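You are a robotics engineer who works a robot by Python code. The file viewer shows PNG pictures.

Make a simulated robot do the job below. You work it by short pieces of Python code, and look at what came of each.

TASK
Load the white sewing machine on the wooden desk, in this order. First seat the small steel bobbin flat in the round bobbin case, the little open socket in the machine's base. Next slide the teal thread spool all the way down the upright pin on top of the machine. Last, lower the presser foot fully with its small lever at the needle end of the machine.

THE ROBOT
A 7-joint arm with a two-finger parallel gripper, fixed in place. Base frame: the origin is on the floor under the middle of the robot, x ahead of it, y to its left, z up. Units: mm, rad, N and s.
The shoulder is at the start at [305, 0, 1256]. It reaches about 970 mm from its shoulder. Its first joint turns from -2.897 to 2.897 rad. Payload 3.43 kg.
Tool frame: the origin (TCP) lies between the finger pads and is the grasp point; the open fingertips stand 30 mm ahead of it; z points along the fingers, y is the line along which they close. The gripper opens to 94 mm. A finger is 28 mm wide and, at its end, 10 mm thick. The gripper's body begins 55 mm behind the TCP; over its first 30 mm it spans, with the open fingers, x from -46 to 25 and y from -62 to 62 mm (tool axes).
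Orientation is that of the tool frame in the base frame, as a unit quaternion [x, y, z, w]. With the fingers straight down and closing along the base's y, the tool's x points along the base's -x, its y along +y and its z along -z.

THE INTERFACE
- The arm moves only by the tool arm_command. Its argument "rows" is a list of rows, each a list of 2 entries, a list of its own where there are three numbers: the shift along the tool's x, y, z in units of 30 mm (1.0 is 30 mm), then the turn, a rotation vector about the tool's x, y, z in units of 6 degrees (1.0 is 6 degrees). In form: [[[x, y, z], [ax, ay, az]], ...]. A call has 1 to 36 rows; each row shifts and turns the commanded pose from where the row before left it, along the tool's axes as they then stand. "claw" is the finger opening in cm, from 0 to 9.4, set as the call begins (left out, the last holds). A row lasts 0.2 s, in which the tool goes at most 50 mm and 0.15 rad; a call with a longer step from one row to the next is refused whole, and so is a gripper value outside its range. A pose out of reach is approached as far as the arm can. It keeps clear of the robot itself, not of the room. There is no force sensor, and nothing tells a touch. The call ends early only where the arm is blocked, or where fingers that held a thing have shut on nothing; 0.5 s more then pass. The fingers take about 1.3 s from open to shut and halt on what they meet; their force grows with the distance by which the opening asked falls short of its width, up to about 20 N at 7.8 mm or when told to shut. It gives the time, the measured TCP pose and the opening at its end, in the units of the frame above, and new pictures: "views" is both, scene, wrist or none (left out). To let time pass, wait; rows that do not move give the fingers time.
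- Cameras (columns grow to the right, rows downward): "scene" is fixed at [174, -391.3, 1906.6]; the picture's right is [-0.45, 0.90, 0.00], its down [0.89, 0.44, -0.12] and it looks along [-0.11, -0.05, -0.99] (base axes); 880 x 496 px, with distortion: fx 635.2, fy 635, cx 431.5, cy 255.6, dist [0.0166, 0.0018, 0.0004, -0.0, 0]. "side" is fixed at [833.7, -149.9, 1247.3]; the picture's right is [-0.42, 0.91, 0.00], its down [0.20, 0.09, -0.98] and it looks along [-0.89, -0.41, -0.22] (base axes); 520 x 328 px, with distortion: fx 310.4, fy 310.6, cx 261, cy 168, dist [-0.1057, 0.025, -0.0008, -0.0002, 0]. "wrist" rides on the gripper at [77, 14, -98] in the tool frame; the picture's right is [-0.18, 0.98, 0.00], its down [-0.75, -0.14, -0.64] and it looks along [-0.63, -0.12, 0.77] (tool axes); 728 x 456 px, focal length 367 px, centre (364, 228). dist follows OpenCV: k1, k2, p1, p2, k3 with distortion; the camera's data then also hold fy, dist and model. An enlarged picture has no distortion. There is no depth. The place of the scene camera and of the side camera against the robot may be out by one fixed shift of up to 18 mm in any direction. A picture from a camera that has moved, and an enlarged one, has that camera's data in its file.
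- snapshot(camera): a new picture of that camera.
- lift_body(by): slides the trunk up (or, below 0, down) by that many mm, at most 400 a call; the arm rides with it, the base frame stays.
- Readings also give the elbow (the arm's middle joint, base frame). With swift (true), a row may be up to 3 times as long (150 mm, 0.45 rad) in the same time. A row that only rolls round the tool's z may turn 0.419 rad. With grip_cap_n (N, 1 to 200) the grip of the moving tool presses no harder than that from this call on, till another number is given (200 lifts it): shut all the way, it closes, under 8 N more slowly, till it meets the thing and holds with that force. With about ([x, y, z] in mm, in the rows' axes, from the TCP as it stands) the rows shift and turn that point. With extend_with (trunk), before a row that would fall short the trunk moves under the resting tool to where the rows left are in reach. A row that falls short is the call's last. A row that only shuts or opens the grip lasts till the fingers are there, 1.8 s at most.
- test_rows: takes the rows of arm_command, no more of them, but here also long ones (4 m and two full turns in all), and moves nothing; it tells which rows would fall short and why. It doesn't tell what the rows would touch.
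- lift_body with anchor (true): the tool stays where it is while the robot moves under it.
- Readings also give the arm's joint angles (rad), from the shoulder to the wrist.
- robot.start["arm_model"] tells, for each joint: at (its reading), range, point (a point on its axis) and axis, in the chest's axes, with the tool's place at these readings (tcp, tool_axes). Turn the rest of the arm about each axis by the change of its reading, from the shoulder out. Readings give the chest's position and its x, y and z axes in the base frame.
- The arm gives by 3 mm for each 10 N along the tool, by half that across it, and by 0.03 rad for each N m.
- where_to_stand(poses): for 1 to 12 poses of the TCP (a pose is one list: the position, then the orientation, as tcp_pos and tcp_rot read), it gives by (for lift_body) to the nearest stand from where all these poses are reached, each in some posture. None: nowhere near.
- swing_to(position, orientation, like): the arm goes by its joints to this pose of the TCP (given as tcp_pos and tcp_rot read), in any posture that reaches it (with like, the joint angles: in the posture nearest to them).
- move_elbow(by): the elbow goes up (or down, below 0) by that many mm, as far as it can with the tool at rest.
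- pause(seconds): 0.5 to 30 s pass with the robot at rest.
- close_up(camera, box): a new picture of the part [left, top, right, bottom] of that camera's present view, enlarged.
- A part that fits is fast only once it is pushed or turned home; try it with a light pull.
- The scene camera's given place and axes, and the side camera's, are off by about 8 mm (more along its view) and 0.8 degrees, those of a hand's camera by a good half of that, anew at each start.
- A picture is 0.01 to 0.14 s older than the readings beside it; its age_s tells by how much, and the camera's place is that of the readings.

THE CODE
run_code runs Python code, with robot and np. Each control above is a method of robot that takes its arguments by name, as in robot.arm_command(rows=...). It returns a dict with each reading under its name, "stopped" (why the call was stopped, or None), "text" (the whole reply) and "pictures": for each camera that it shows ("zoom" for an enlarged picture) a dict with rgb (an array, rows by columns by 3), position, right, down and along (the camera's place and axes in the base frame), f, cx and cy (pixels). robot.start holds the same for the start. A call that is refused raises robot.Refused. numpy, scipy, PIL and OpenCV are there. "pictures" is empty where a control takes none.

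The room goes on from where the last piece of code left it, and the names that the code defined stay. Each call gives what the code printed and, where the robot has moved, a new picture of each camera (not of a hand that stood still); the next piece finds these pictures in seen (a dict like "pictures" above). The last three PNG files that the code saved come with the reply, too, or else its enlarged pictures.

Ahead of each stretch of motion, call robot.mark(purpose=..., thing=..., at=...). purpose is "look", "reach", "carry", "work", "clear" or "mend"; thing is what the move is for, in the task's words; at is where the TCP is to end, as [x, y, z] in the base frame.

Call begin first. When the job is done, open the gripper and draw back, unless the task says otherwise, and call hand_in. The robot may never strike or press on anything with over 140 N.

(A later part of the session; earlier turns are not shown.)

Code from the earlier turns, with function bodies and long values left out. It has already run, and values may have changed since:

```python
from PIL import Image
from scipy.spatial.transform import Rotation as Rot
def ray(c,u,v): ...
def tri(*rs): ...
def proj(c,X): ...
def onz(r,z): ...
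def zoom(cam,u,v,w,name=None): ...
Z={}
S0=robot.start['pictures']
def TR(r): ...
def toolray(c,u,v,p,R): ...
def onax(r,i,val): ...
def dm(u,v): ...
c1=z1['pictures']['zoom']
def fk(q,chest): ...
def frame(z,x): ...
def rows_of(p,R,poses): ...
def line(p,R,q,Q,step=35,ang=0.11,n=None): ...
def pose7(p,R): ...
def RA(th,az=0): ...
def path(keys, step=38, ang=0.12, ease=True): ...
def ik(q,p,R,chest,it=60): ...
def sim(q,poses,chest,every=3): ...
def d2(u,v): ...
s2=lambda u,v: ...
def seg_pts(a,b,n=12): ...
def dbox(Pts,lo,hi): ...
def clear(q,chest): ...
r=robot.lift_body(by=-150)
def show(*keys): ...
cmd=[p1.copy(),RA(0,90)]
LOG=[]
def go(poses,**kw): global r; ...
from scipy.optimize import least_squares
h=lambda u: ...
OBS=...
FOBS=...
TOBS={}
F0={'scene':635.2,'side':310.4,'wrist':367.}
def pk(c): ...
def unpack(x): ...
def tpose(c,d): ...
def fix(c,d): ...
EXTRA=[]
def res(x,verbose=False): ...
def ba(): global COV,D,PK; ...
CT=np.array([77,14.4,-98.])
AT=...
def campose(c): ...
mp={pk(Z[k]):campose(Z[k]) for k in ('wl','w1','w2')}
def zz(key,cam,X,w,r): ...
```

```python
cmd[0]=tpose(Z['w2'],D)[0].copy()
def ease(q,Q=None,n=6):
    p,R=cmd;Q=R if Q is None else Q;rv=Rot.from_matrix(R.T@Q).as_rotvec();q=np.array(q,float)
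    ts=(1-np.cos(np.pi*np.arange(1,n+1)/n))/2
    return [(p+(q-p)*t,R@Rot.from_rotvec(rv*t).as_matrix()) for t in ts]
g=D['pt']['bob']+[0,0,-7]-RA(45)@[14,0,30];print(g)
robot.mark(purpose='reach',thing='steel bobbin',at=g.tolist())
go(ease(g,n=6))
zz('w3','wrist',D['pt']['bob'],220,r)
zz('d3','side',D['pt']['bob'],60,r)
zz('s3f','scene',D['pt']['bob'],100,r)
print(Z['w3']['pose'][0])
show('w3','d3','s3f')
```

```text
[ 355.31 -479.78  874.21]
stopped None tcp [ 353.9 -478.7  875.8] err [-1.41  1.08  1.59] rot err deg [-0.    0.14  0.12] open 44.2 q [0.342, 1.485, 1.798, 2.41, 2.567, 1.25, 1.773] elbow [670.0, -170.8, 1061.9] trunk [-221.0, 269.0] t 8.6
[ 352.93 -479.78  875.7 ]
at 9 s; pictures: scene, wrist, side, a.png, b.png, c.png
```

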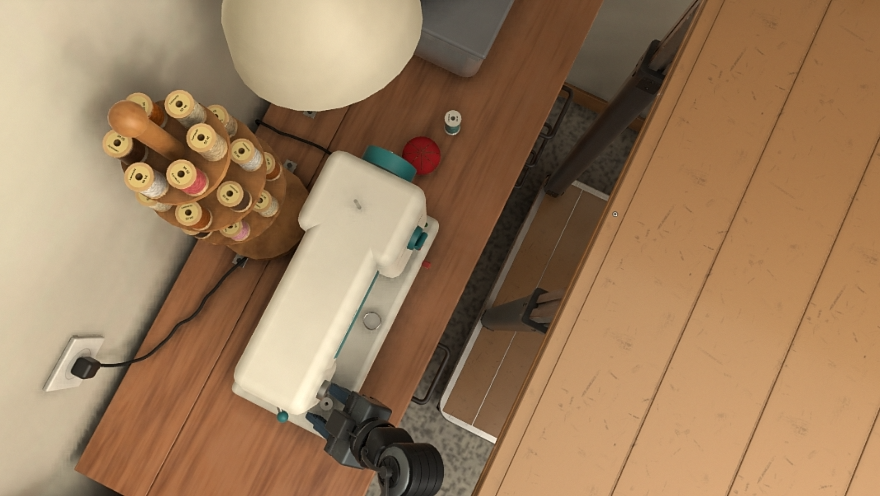

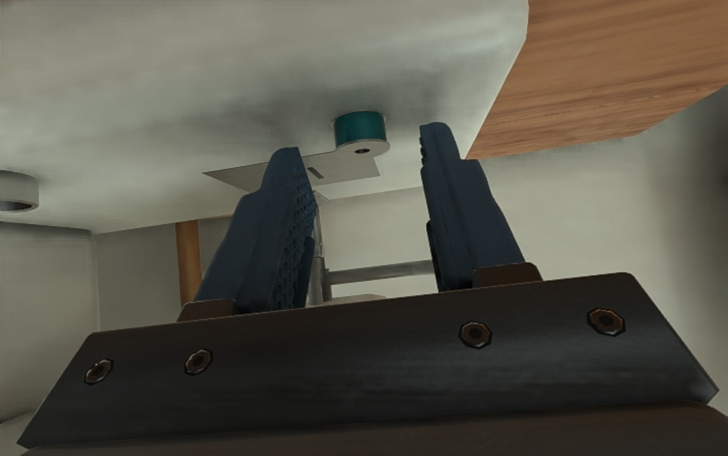

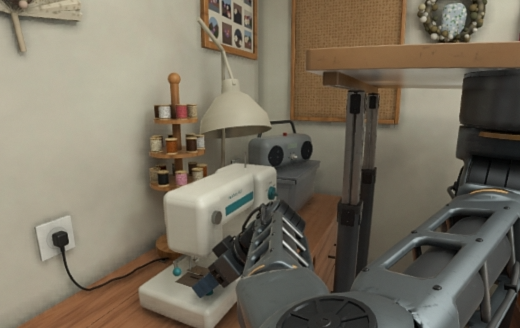

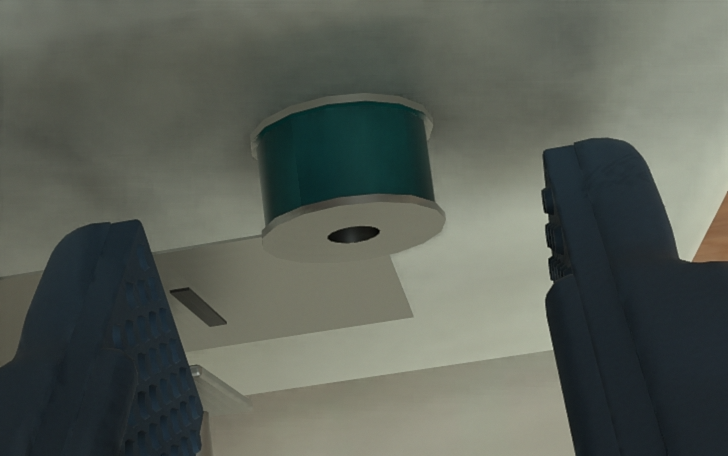

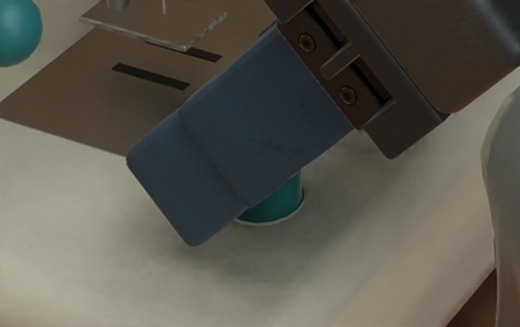

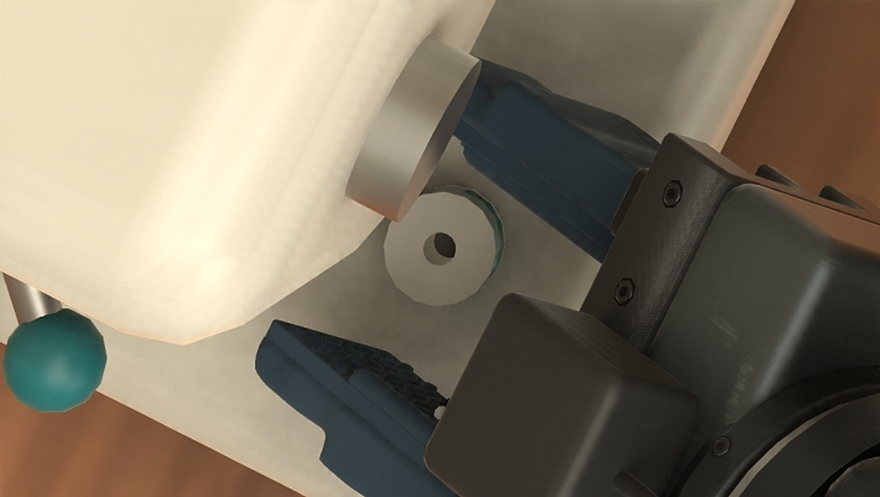

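```python
OBS['bob']+=[('w3',353.5,234.5),('s3f',439.5,249)]
OBS['plC']+=[('w3',414,317)]
FOBS+=[('w3',543,150,1,1,3),('w3',139,219,1,-1,3),('s3f',276,319,-1,1,1.5)]
ba()
p,R=tpose(Z['w3'],D);print(p,'corner',p+R@[14,0,30],'bob in tool',R.T@(D['pt']['bob']-p))
print(fk(r['joint angles'],np.array([306.8,-1.1,1103.6]))[0][7]-fk(LOG[0][2]['joint angles'],np.array([306.8,-1.1,1103.6]))[0][7], p-tpose(Z['w2'],D)[0],g-tpose(Z['w2'],D)[0])
```

```text
knob dm [1.37 0.62]
cost 19.725593902395175 dof 81
scene [ 0.12  2.54  2.14 -0.39 -0.08  0.34]
side [ 0.48  0.92 11.5  -0.02 -0.28  0.03]
wrist [ 0.87  1.39  4.91  0.12 -0.35 -0.25]
shift [-3.33  0.88 -8.59]
fg [-0.19  0.85 -0.09]
[ 252.8 -357.9 1280.9] [ 0.14  0.09  0.06 -0.   -0.   -0.  ]
[ 252.8 -356.4 1131.7] [-0.09 -0.34  0.13 -0.04  0.01 -0.  ]
[ 350.7 -440.2  914.8] [-0.67  0.21  0.07  0.02  0.03 -0.01]
[ 352.9 -479.8  875.7] [ 0.64  0.03 -0.21  0.02 -0.01 -0.01]
bob [ 354.74 -491.1   850.43] [0.48 0.64 0.63]
case [ 204.07 -485.    849.5 ] [0.91 0.85 0.91]
plA [ 354.79 -521.19  839.35] [0.56 0.72 0.72]
plB [ 274.64 -520.9   839.3 ] [0.55 0.68 0.71]
plC [ 354.74 -581.18  839.4 ] [0.56 0.95 0.72]
lab [ 268.73 -495.73  999.7 ] [0.54 0.69 1.  ]
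knob [ 314.58 -485.2   994.43] [0.55 0.62 0.94]
spool [-170.06 -518.29  826.66] [3.2  2.23 2.88]
pintop [  68.47 -551.6  1088.44] [1.49 1.3  1.28]
pinbot [  68.47 -551.6  1043.53] [1.49 1.3  1.31]
ball [ 393.13 -537.97  897.21] [0.62 0.72 0.86]
[ 353.57 -479.75  875.49] corner [ 353.57 -491.09  844.39] bob in tool [ 9.71  1.17 25.74]
[  3.39 -39.29 -39.9 ] [  3.59 -39.77 -39.39] [  5.32 -39.8  -40.66]
at 9 s; pictures: none, as the robot has not moved
```

```python
cmd[0]=tpose(Z['w3'],D)[0].copy()
g=cmd[0]+[1.2,0,-0.9]
go([(g,cmd[1])]*6,claw=0,grip_cap_n=7.5)
zz('w4','wrist',D['pt']['bob'],160,r)
zz('d4','side',D['pt']['bob'],60,r)
zz('s4','scene',D['pt']['bob'],100,r)
print(Z['w4']['pose'][0])
show('w4','d4','s4')
```

```text
stopped None tcp [ 354.4 -478.9  874.4] err [-0.37  0.85 -0.19] rot err deg [-0.   -0.07  0.03] open 20.3 q [0.339, 1.487, 1.801, 2.409, 2.571, 1.246, 1.777] elbow [670.2, -167.8, 1062.2] trunk [-221.0, 269.0] t 10.5
[ 354.7  -479.53  876.37]
at 10 s; pictures: scene, wrist, side, a.png, b.png, c.png
```

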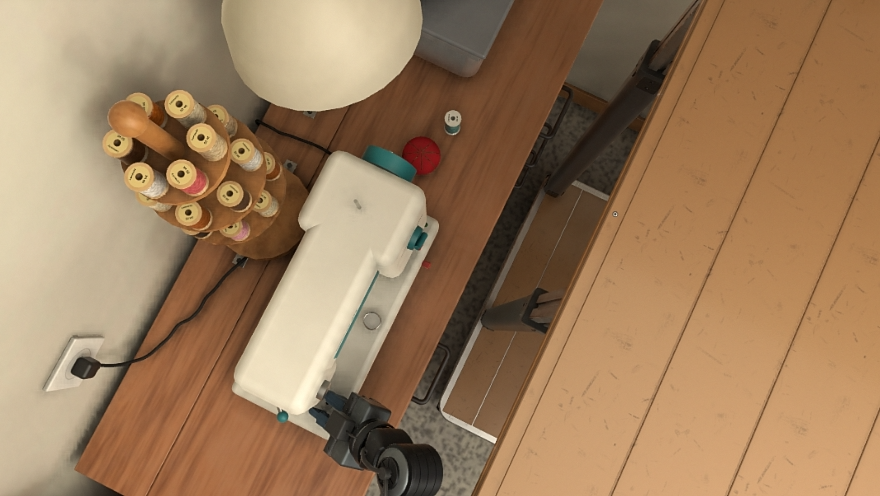

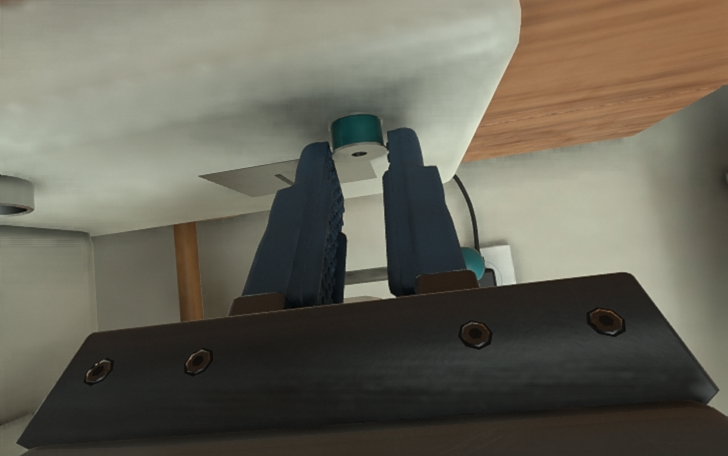

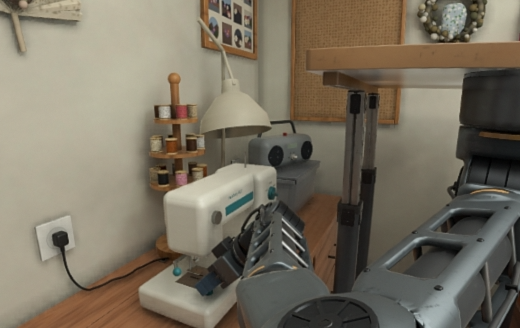

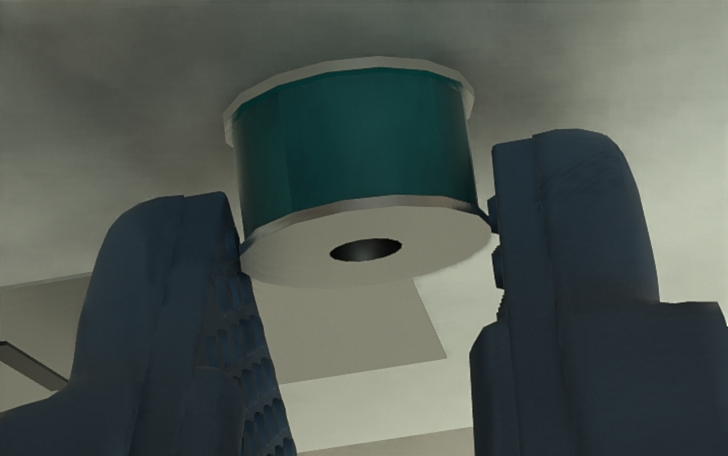

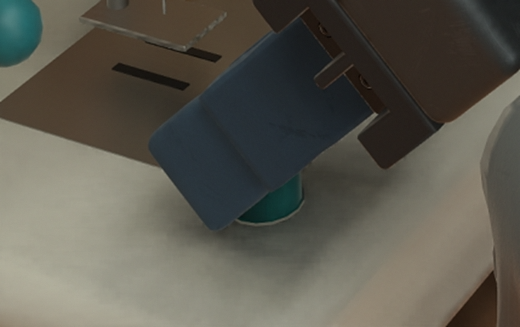

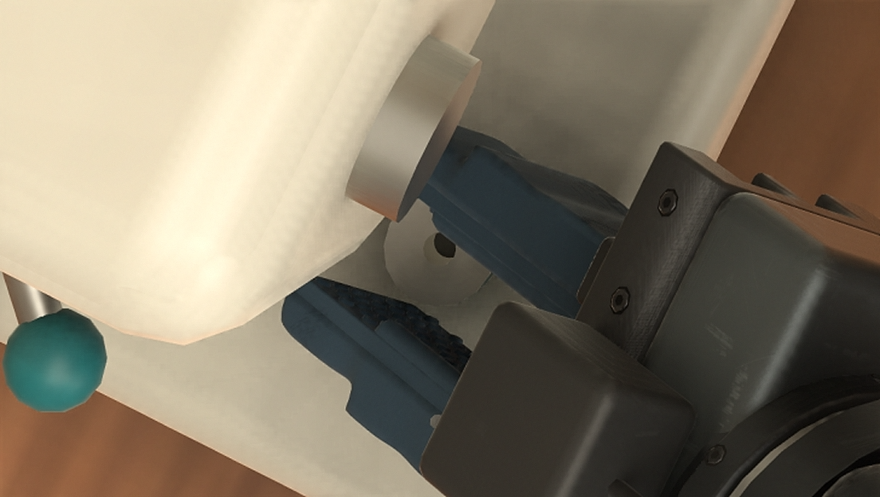

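```python
gb=cmd[0].copy()
dl=D['pt']['case']-D['pt']['bob'];tgt=gb+[dl[0],dl[1],17]
keys=[[*gb,45,0],[*(gb+[0,4,14]),45,0],[*(gb+[-30,14,26]),45,0],[*(gb+[-115,12,26]),45,0],[*tgt,45,0]]
ps=path(keys,step=20)
print(len(ps),robot.test_rows(rows=rows_of(*cmd,ps))['text'])
robot.mark(purpose='carry',thing='steel bobbin',at=(tgt-[0,0,10]).tolist())
go(ps)
zz('w5','wrist',D['pt']['case']+[0,0,5],200,r)
zz('d5','side',D['pt']['case'],60,r)
zz('s5','scene',D['pt']['case'],100,r)
print(Z['w5']['pose'][0])
show('w5','d5','s5')
```

```text
10 every row is in reach
stopped None tcp [ 205.2 -473.2  891.9] err [1.11 0.45 0.31] rot err deg [0.03 0.32 0.13] open 20.1 q [0.777, 1.445, 1.731, 2.403, 2.559, 1.593, 1.52] elbow [561.5, -305.5, 1050.9] trunk [-221.0, 269.0] t 13.0
[ 203.74 -473.66  892.95]
at 13 s; pictures: scene, wrist, side, a.png, b.png, c.png
```

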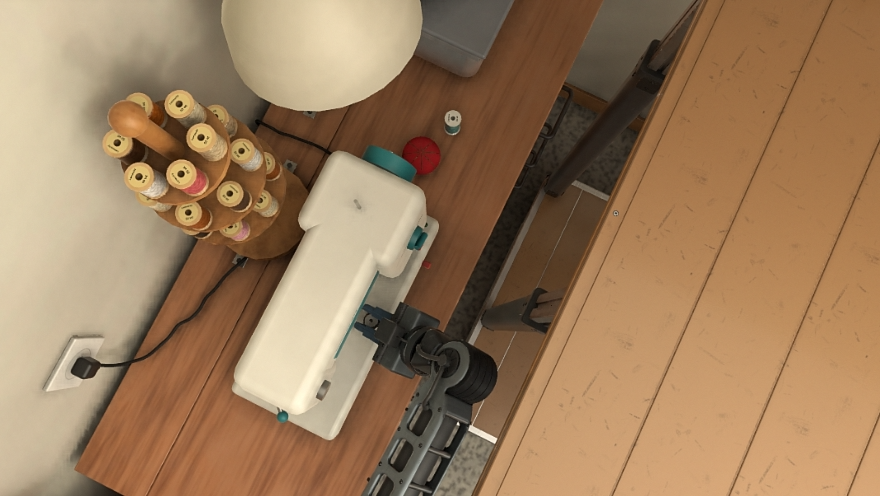

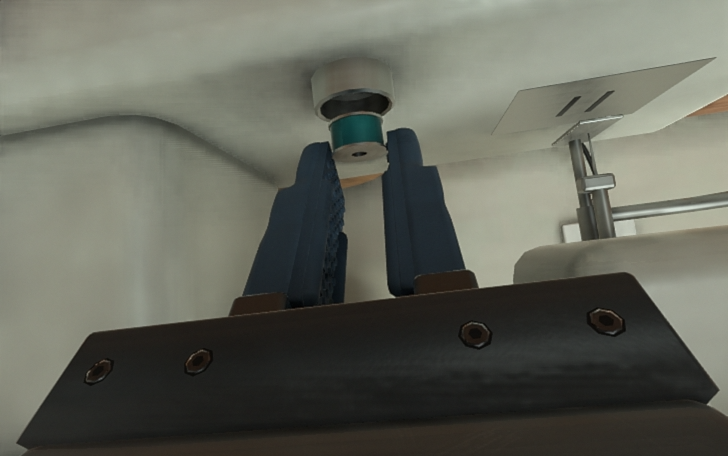

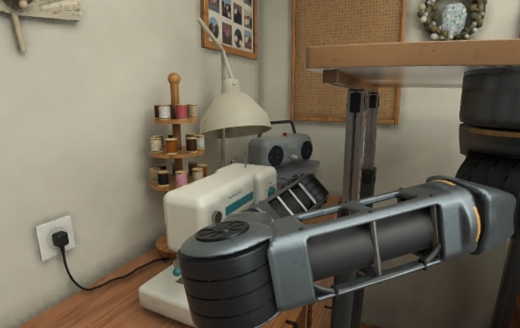

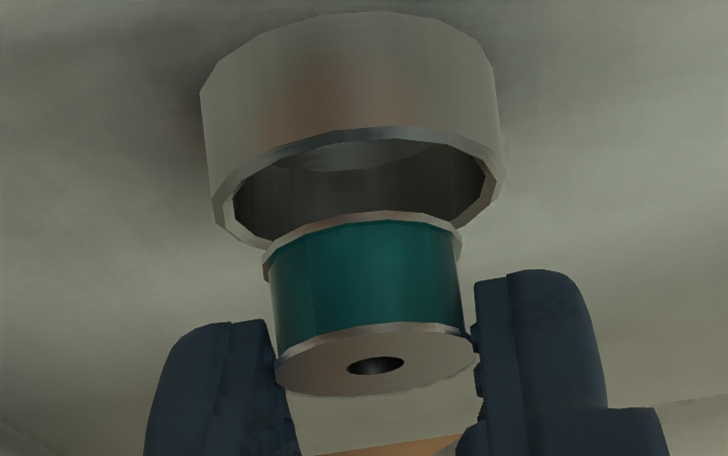

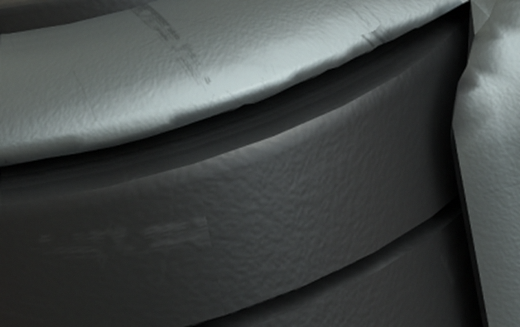

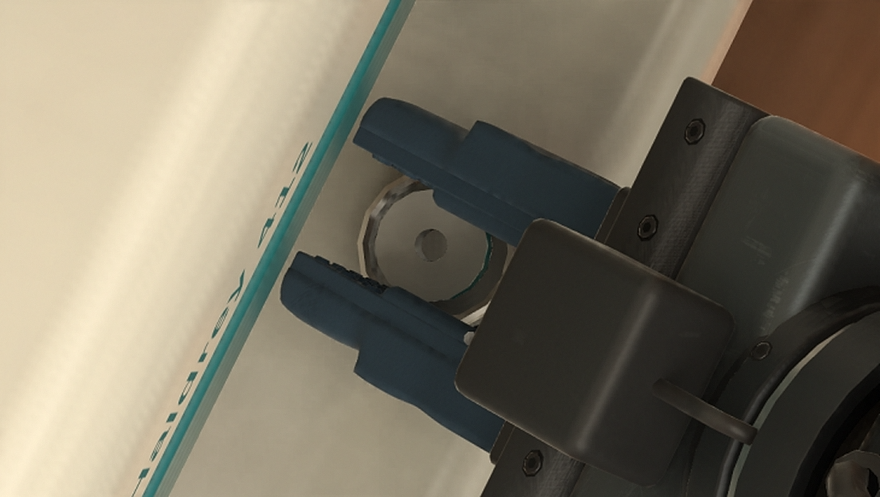

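```python
cs=D['pt']['case']
b=onz(ray(fix(Z['s5'],D),430.5,245),D['pt']['bob'][2]+17);print('bob',b,'case',cs,onz(ray(fix(Z['sc'],D),440,257),cs[2]))
c=fix(Z['w5'],D)
print('wrist bob',onax(ray(c,375.5,365.5),1,b[1]),'case',onax(ray(c,359,192),1,cs[1]))
print('near rim',onax(ray(c,352,128),1,cs[1]+15),'near bottom',onax(ray(c,340,13),1,cs[1]+15),'far floor',onax(ray(c,358,169),1,cs[1]-12.7))
zz('w5l','wrist',[620,150],240,r)
zz('w5m','wrist',[520,110],122,r)
show('w5l','w5m')
```

```text
bob [ 203.71 -485.07  867.43] case [ 204.07 -485.    849.5 ] [ 204.02 -484.87  849.5 ]
wrist bob [ 203.56 -485.07  868.78] case [ 204.01 -485.    850.66]
near rim [ 205.72 -470.    851.32] near bottom [ 205.89 -470.    840.33] far floor [ 202.83 -497.7   842.34]
at 13 s; pictures: a.png, b.png
```

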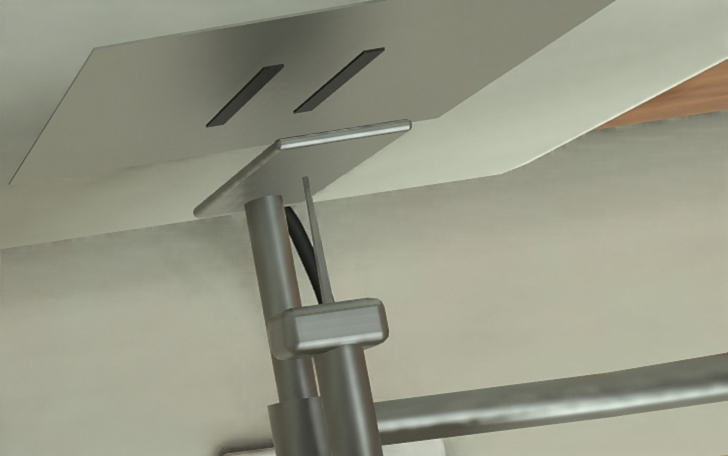

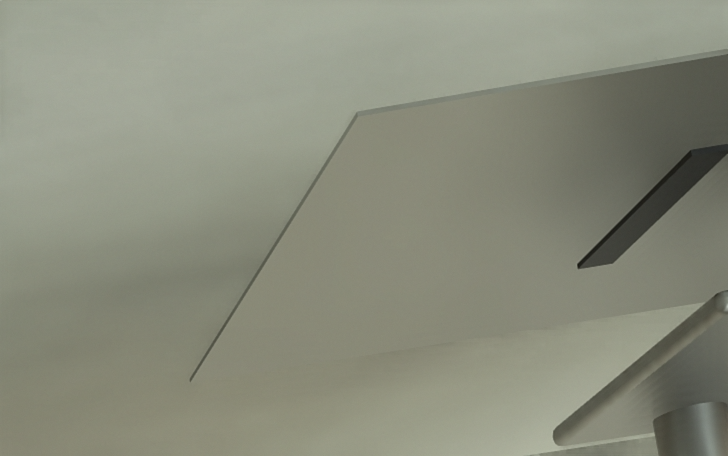

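```python
tgt=cmd[0]+[0.4,0.1,-10.2]
robot.mark(purpose='carry',thing='steel bobbin',at=tgt.tolist())
go(ease(tgt,n=4))
zz('w6','wrist',D['pt']['case']+[0,0,2],160,r)
zz('s6','scene',D['pt']['case'],100,r)
show('w6','s6')
```

```text
stopped None tcp [ 204.3 -473.5  882.1] err [-0.19  0.05  0.71] rot err deg [-0.15  0.2   0.27] open 20.1 q [0.775, 1.435, 1.758, 2.396, 2.587, 1.585, 1.517] elbow [563.7, -307.9, 1045.9] trunk [-221.0, 269.0] t 14.3
at 14 s; pictures: scene, wrist, side, a.png, b.png
```

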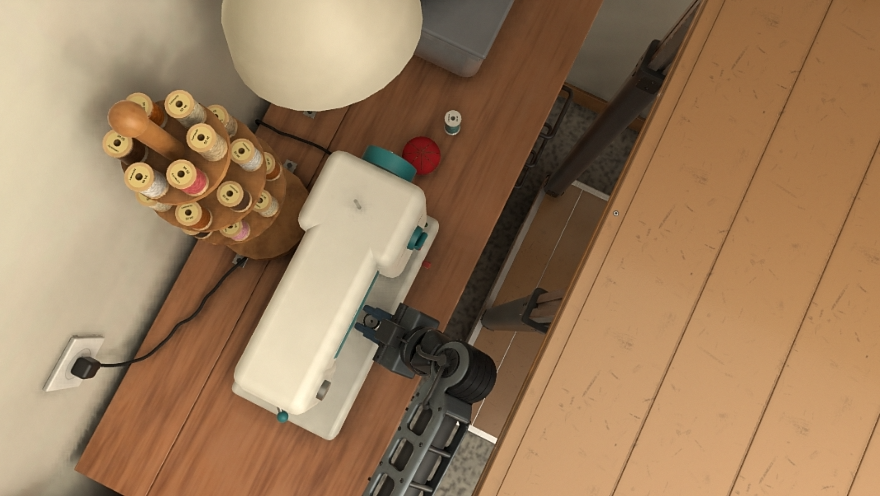

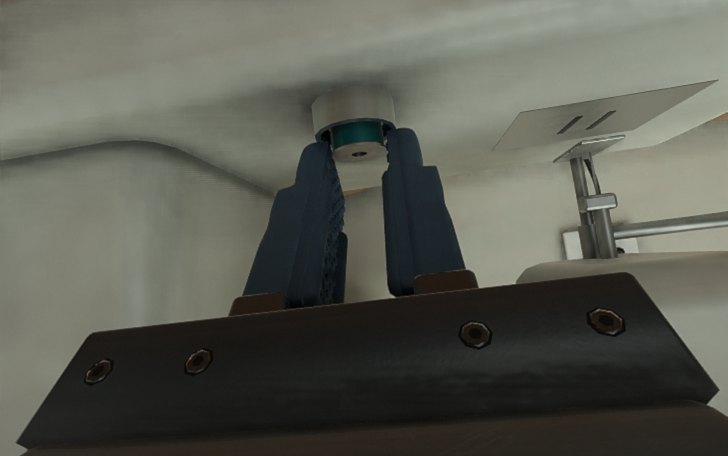

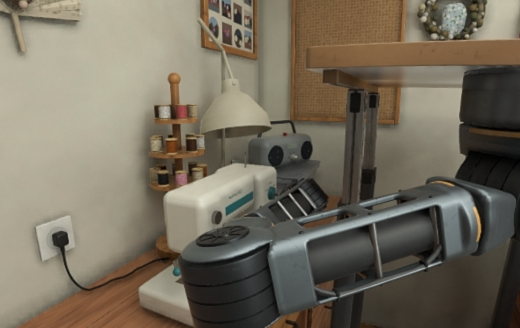

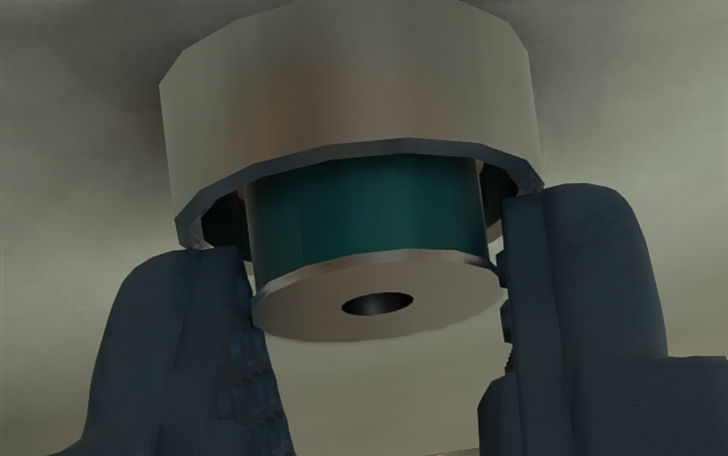

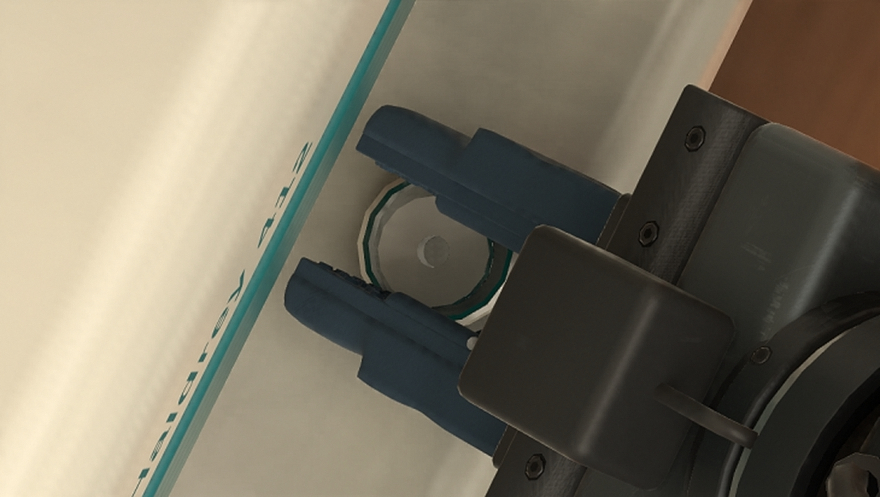

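```python
robot.mark(purpose='clear',thing='steel bobbin',at=cmd[0].tolist())
go([(cmd[0],cmd[1])],claw=2.8)
zz('w7','wrist',D['pt']['case']+[0,0,0],160,r)
zz('s7','scene',D['pt']['case'],100,r)
show('w7','s7')
```

```text
stopped None tcp [ 204.8 -473.   882.1] err [0.31 0.55 0.71] rot err deg [ 0.21 -0.07  0.03] open 27.9 q [0.777, 1.438, 1.758, 2.396, 2.578, 1.588, 1.518] elbow [561.2, -306.7, 1052.3] trunk [-221.0, 269.0] t 15.0
at 15 s; pictures: scene, wrist, side, a.png, b.png
```

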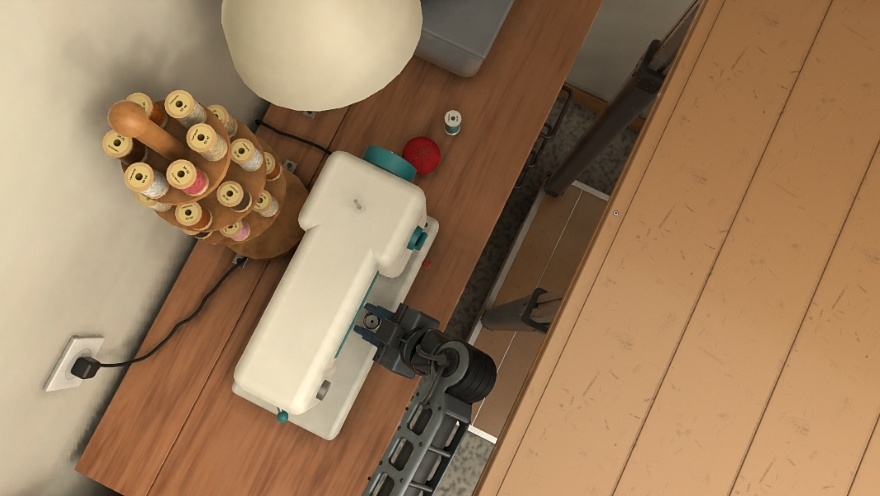

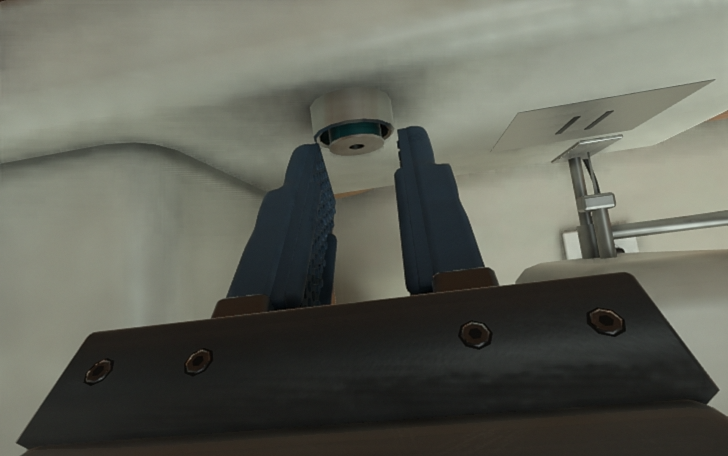

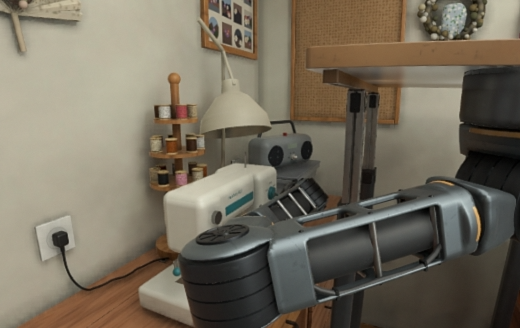

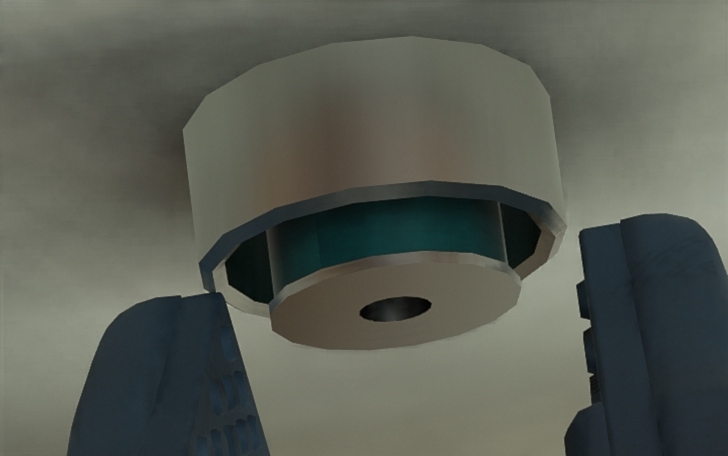

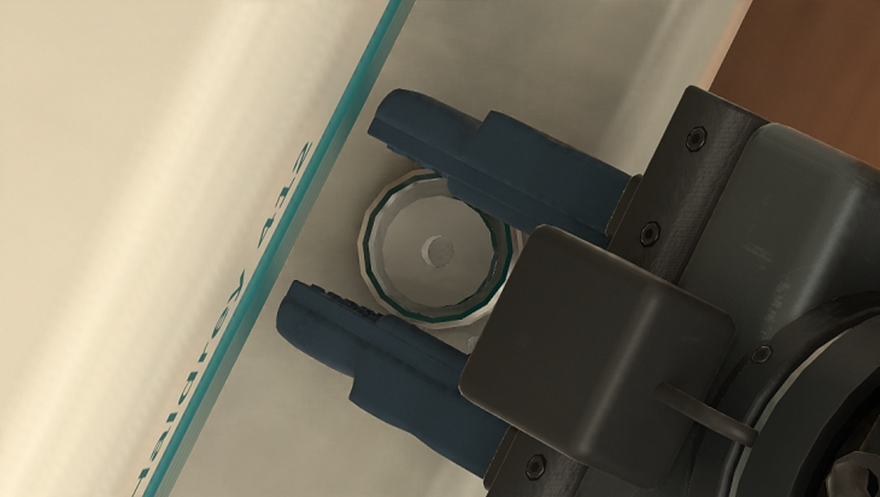

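```python
b=onz(ray(fix(Z['s7'],D),437.5,252),853);print(b)
c=fix(Z['w7'],D);y0=-484.9
print('top',onax(ray(c,395.5,309),1,b[1]),'near rim top',onax(ray(c,385,191),1,y0+14),'near bottom',onax(ray(c,370,39),1,y0+15))
print('near flange top',onax(ray(c,388,266),1,b[1]+10.2),'far flange',onax(ray(c,400,347),1,b[1]-10.2))
c=fix(Z['w4'],D);bb=D['pt']['bob']
print('bobbin height',onax(ray(c,366,250),1,bb[1]),onax(ray(c,343,59),1,bb[1]+10.2))
c=fix(Z['w5'],D)
print('empty: near bottom',onax(ray(c,340,13),1,y0+15),'far floor',onax(ray(c,358,169),1,y0-12.5),onax(ray(c,358,169),1,y0-12))
c=fix(Z['dc'],D)
dirn=cs-c['position'];dirn[2]=0;dirn/=np.linalg.norm(dirn)
def onplane(r,X,n): p,d=r;return p+d*((X-p)@n)/(d@n)
print('side: floor',onplane(ray(c,258,150),cs+dirn*12.5,dirn),'bottom',onplane(ray(c,258,205),cs-dirn*15,dirn))
Image.fromarray(Z['dc']['rgb'][100:220,190:330]).resize((1120,960),Image.BICUBIC).save('a.png')
```

```text
[ 204.73 -484.66  853.  ]
top [ 205.82 -484.66  856.7 ] near rim top [ 207.73 -470.9   852.54] near bottom [ 208.17 -469.9   841.55]
near flange top [ 206.84 -474.46  856.79] far flange [ 204.61 -494.86  856.68]
bobbin height [ 354.68 -491.1   852.24] [ 355.94 -480.9   840.58]
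empty: near bottom [ 205.9 -469.9  840.4] far floor [ 202.86 -497.4   842.48] [ 202.91 -496.9   842.71]
side: floor [ 193.03 -490.86  840.56] bottom [ 217.35 -478.03  838.26]
at 15 s; pictures: a.png
```

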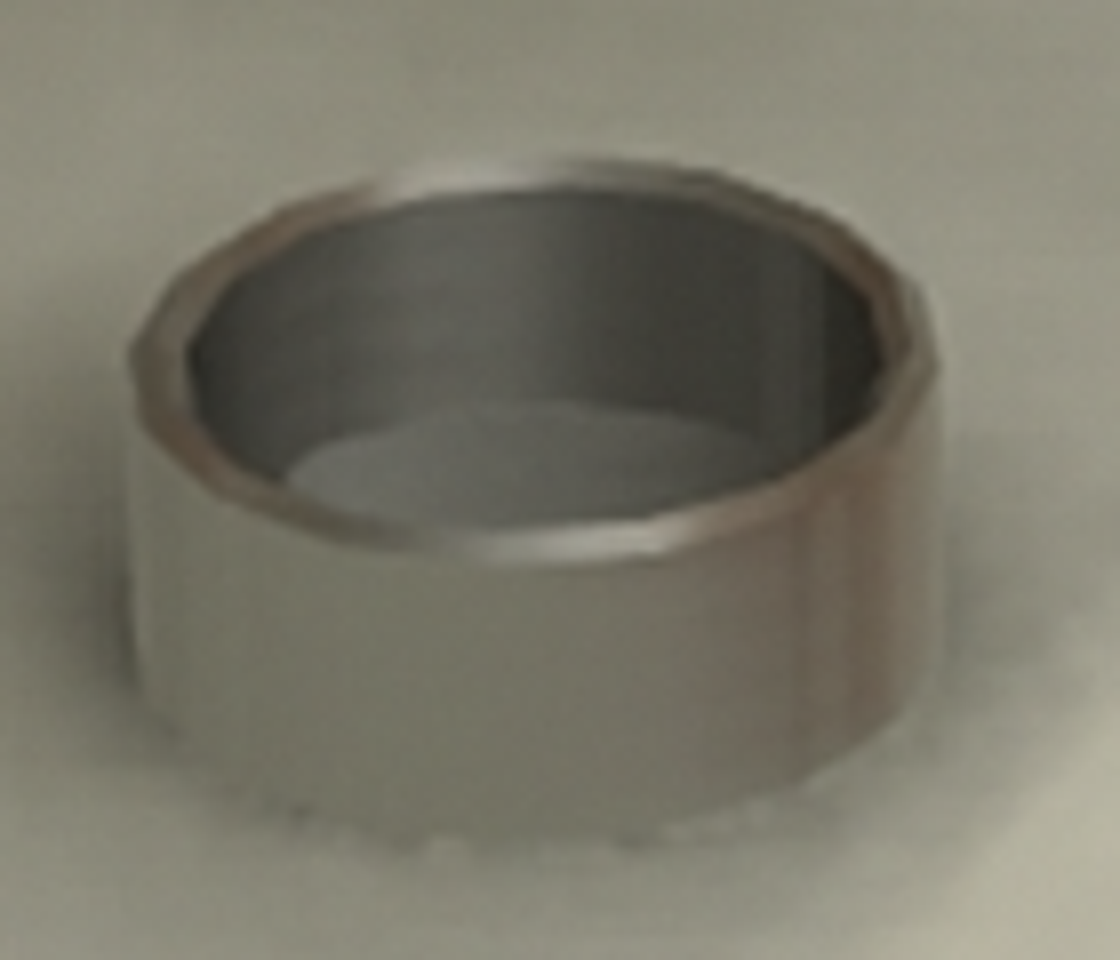

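```python
def crop(k,x0,y0,x1,y1,s,name,st=True):
    a=Z[k]['rgb'][y0:y1,x0:x1].astype(float)
    if st: lo,hi=np.percentile(a,[1,97]);a=np.clip((a-lo)/(hi-lo),0,1)*255
    Image.fromarray(a.astype(np.uint8)).resize(((x1-x0)*s,(y1-y0)*s),Image.BICUBIC).save(name+'.png')
crop('sc',340,160,540,360,5,'a')
crop('w5',180,0,540,270,4,'b')
```

```text
at 15 s; pictures: a.png, b.png
```

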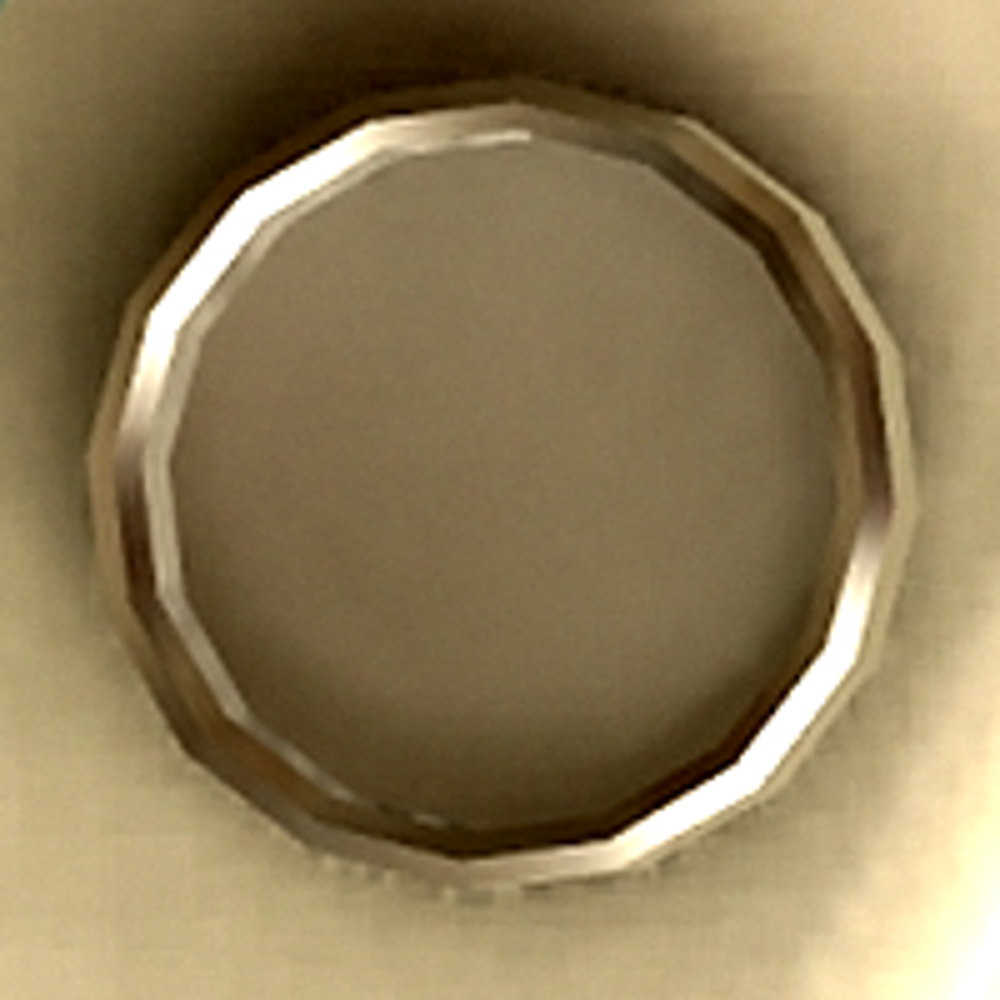

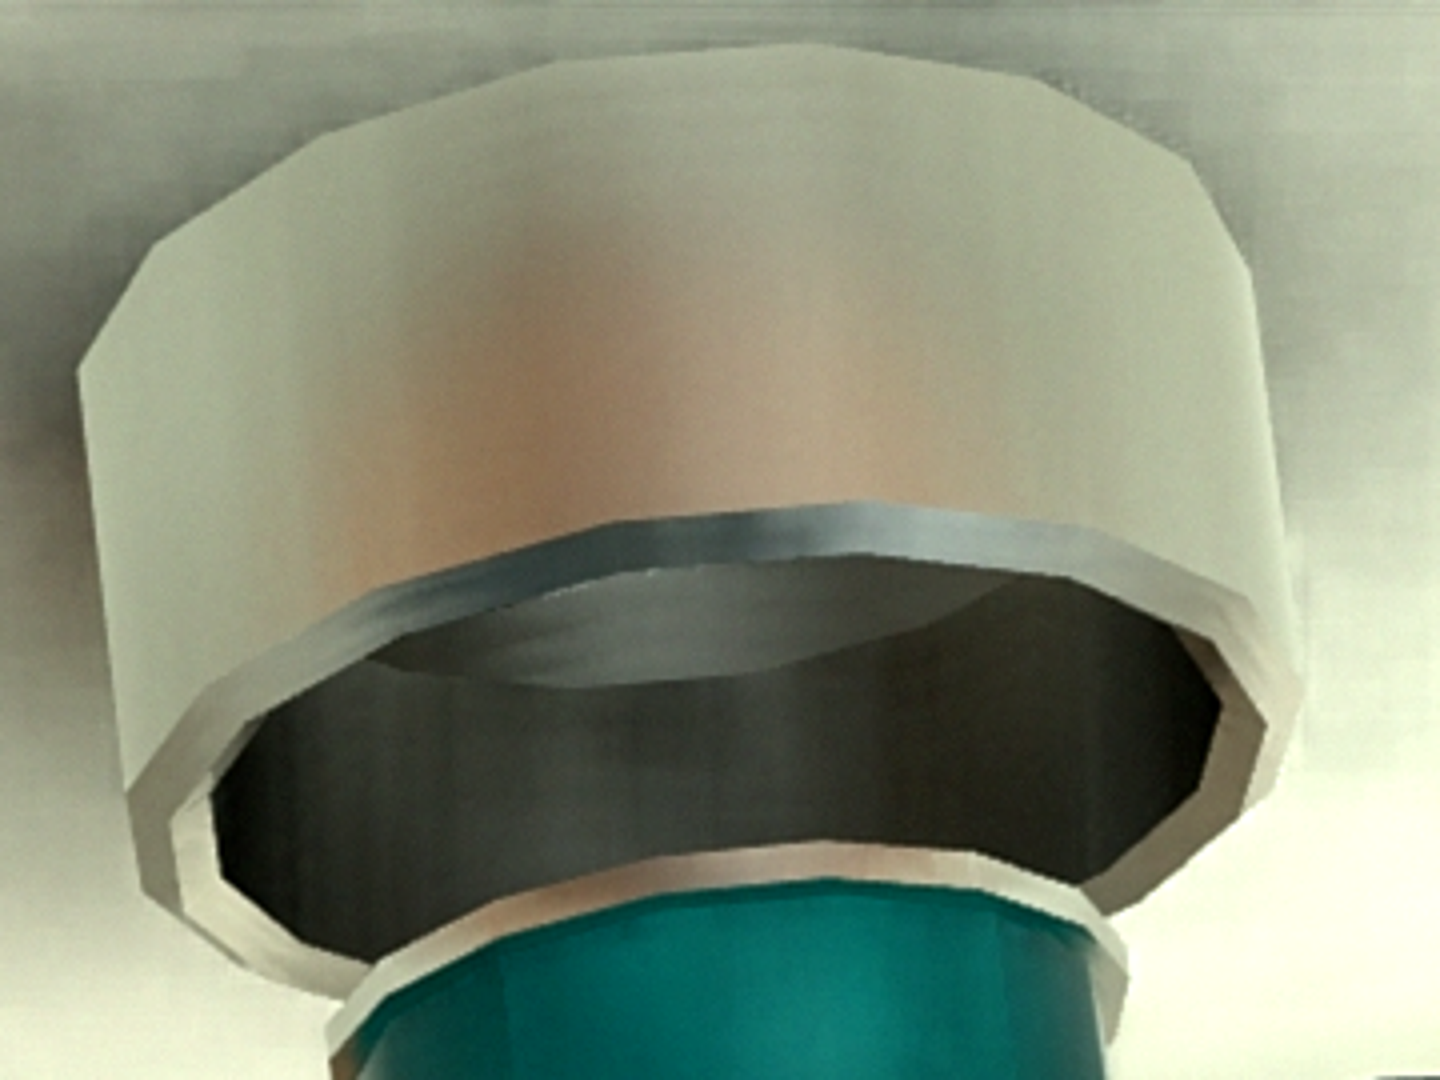

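```python
zz('w7b','wrist',[355,125],122,r)
crop('w7b',80,0,650,456,2,'a')
zz('s7b','scene',D['pt']['case'],100,r)
crop('s7b',340,150,540,350,5,'b')
def fitcase(k,bot,top,a0):
    c=fix(Z[k],D)
    def f(x):
        o=[]
        for L,hh in((bot,0),(top,x[3])):
            for i,uv in enumerate(L):
                if uv is None: continue
                a=np.radians(a0-22.5*i);o.extend(proj(c,x[:3]+[15.25*np.cos(a),15.25*np.sin(a),hh])-uv)
        return o
    s=least_squares(f,[204,-485,839,10]);print(k,s.x,np.abs(s.fun).max());return s.x,c
cv=lambda L:[None if t is None else (180+(t[0]+.5)/4-.5,(t[1]+.5)/4-.5) for t in L]
x5,c=fitcase('w5',cv([(78,372),(156,243),(325,133),(558,60),(811,42),(1032,78),(1188,160),(1250,272)]),cv([(126,795),(205,688),(375,592),(610,523),(862,500),(1085,527),(1240,592),(1300,682)]),157.5)
for uv,a in zip(cv([(570,688),(760,670),(945,620),(405,672)]),(-112.5,-90,-67.5,-135)):
    X=x5[:3]+[13.1*np.cos(np.radians(a)),13.1*np.sin(np.radians(a)),0];print(onax(ray(c,*uv),1,X[1])-X)
```

```text
w5 [ 203.62 -487.17  839.     11.22] 1.570603508099623
[-0.05  0.    2.18]
[0.27 0.   2.16]
[0.71 0.   2.12]
[0.02 0.   2.22]
at 15 s; pictures: a.png, b.png
```

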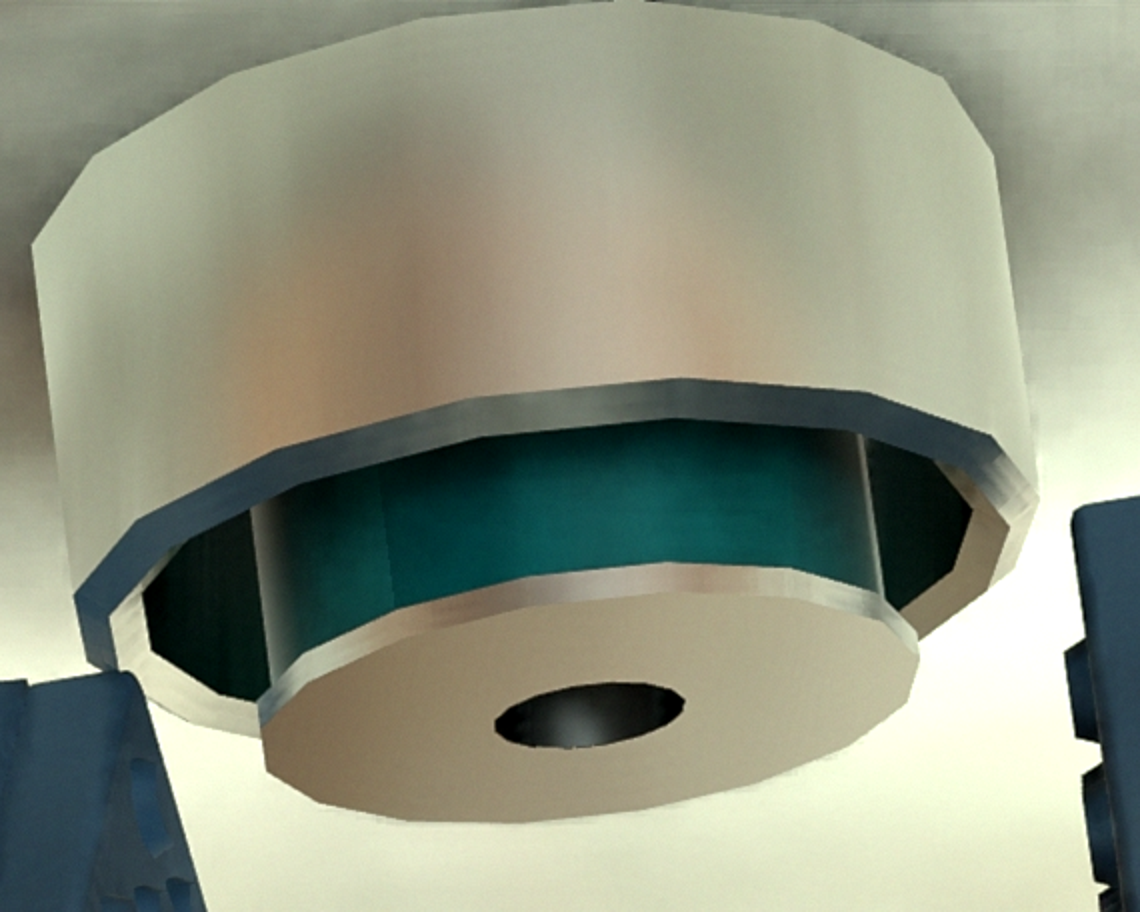

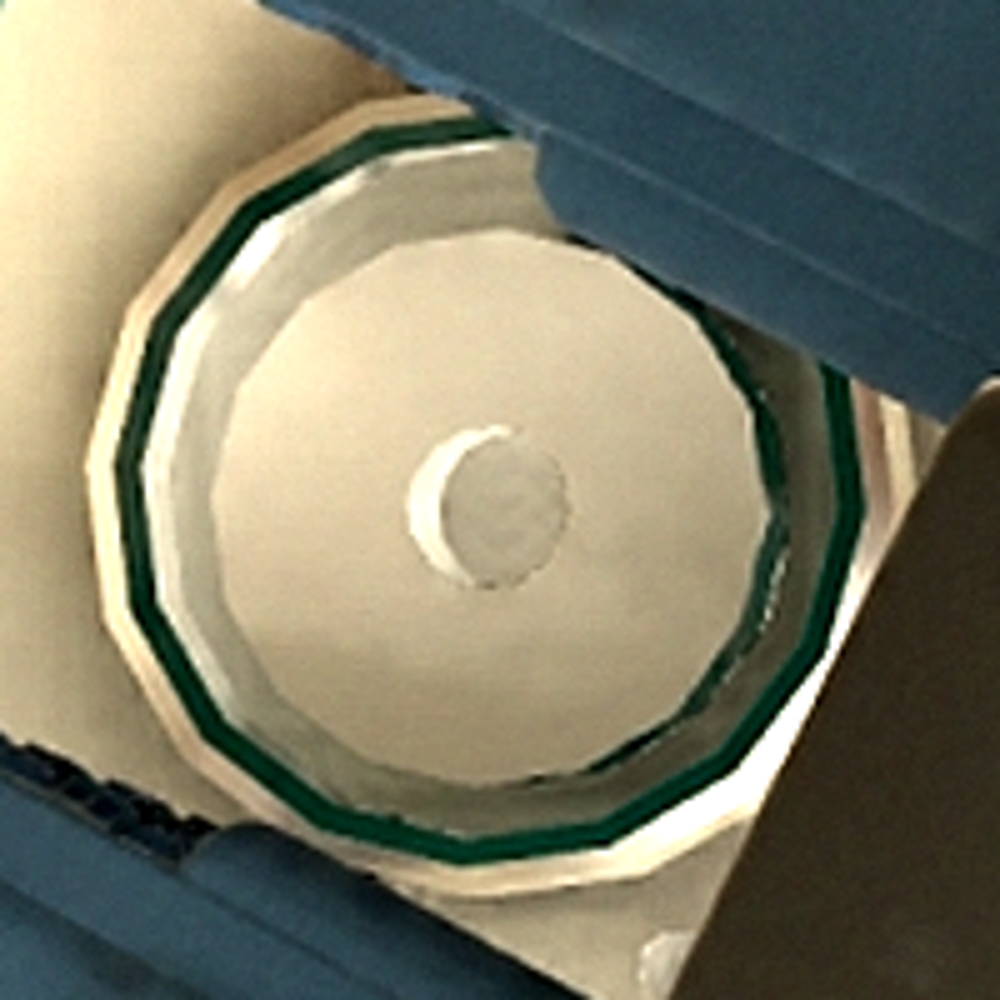

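```python
cv=lambda L:[None if t is None else (80+(t[0]+.5)/2-.5,(t[1]+.5)/2-.5) for t in L]
x7,c=fitcase('w7b',cv([(32,246),(93,156),(232,73),(420,18),(628,0),(815,20),(944,77),(994,156)]),cv([(75,598),(135,521),(276,450),(468,398),(680,378),(866,392),(992,435),(1039,494)]),157.5)
b=onz(ray(fix(Z['s7b'],D),340+488/5-.4,150+508/5-.4),853.5);cc=onz(ray(fix(Z['s7b'],D),340+502/5-.4,150+487/5-.4),850.5);print(b,cc,b-cc)
print(onax(ray(c,*cv([(590,715)])[0]),1,x7[1]+(b-cc)[1])-x7[:3])
```

```text
w7b [ 205.01 -487.53  840.1    11.18] 2.0400918416048626
[ 204.61 -484.73  853.5 ] [ 203.78 -484.89  850.5 ] [0.83 0.16 3.  ]
[ 0.5   0.16 15.68]
at 15 s; pictures: none, as the robot has not moved
```

```python
rel=cmd[0].copy()
tg=rel+[0.3,0,0.6]
robot.mark(purpose='work',thing='steel bobbin',at=tg.tolist())
go(ease(rel+[0.3,0,7.5],n=2))
go([(cmd[0],cmd[1])]*2+ease(tg,n=4),claw=1.0)
zz('w8','wrist',[355,130],122,r)
zz('s8','scene',D['pt']['case'],100,r)
show('w8','s8')
```

```text
stopped None tcp [ 205.  -473.5  889.9] err [0.21 0.05 1.01] rot err deg [ 0.21 -0.07  0.03] open 28.3 q [0.777, 1.442, 1.73, 2.4, 2.557, 1.599, 1.531] elbow [564.7, -306.3, 1047.8] trunk [-221.0, 269.0] t 15.9
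stopped None tcp [ 205.9 -471.9  886.1] err [1.11 1.65 4.11] rot err deg [-0.44  0.36  0.03] open 9.9 q [0.771, 1.436, 1.744, 2.403, 2.581, 1.592, 1.524] elbow [564.7, -306.0, 1046.4] trunk [-221.0, 269.0] t 18.3
at 18 s; pictures: scene, wrist, side, a.png, b.png
```

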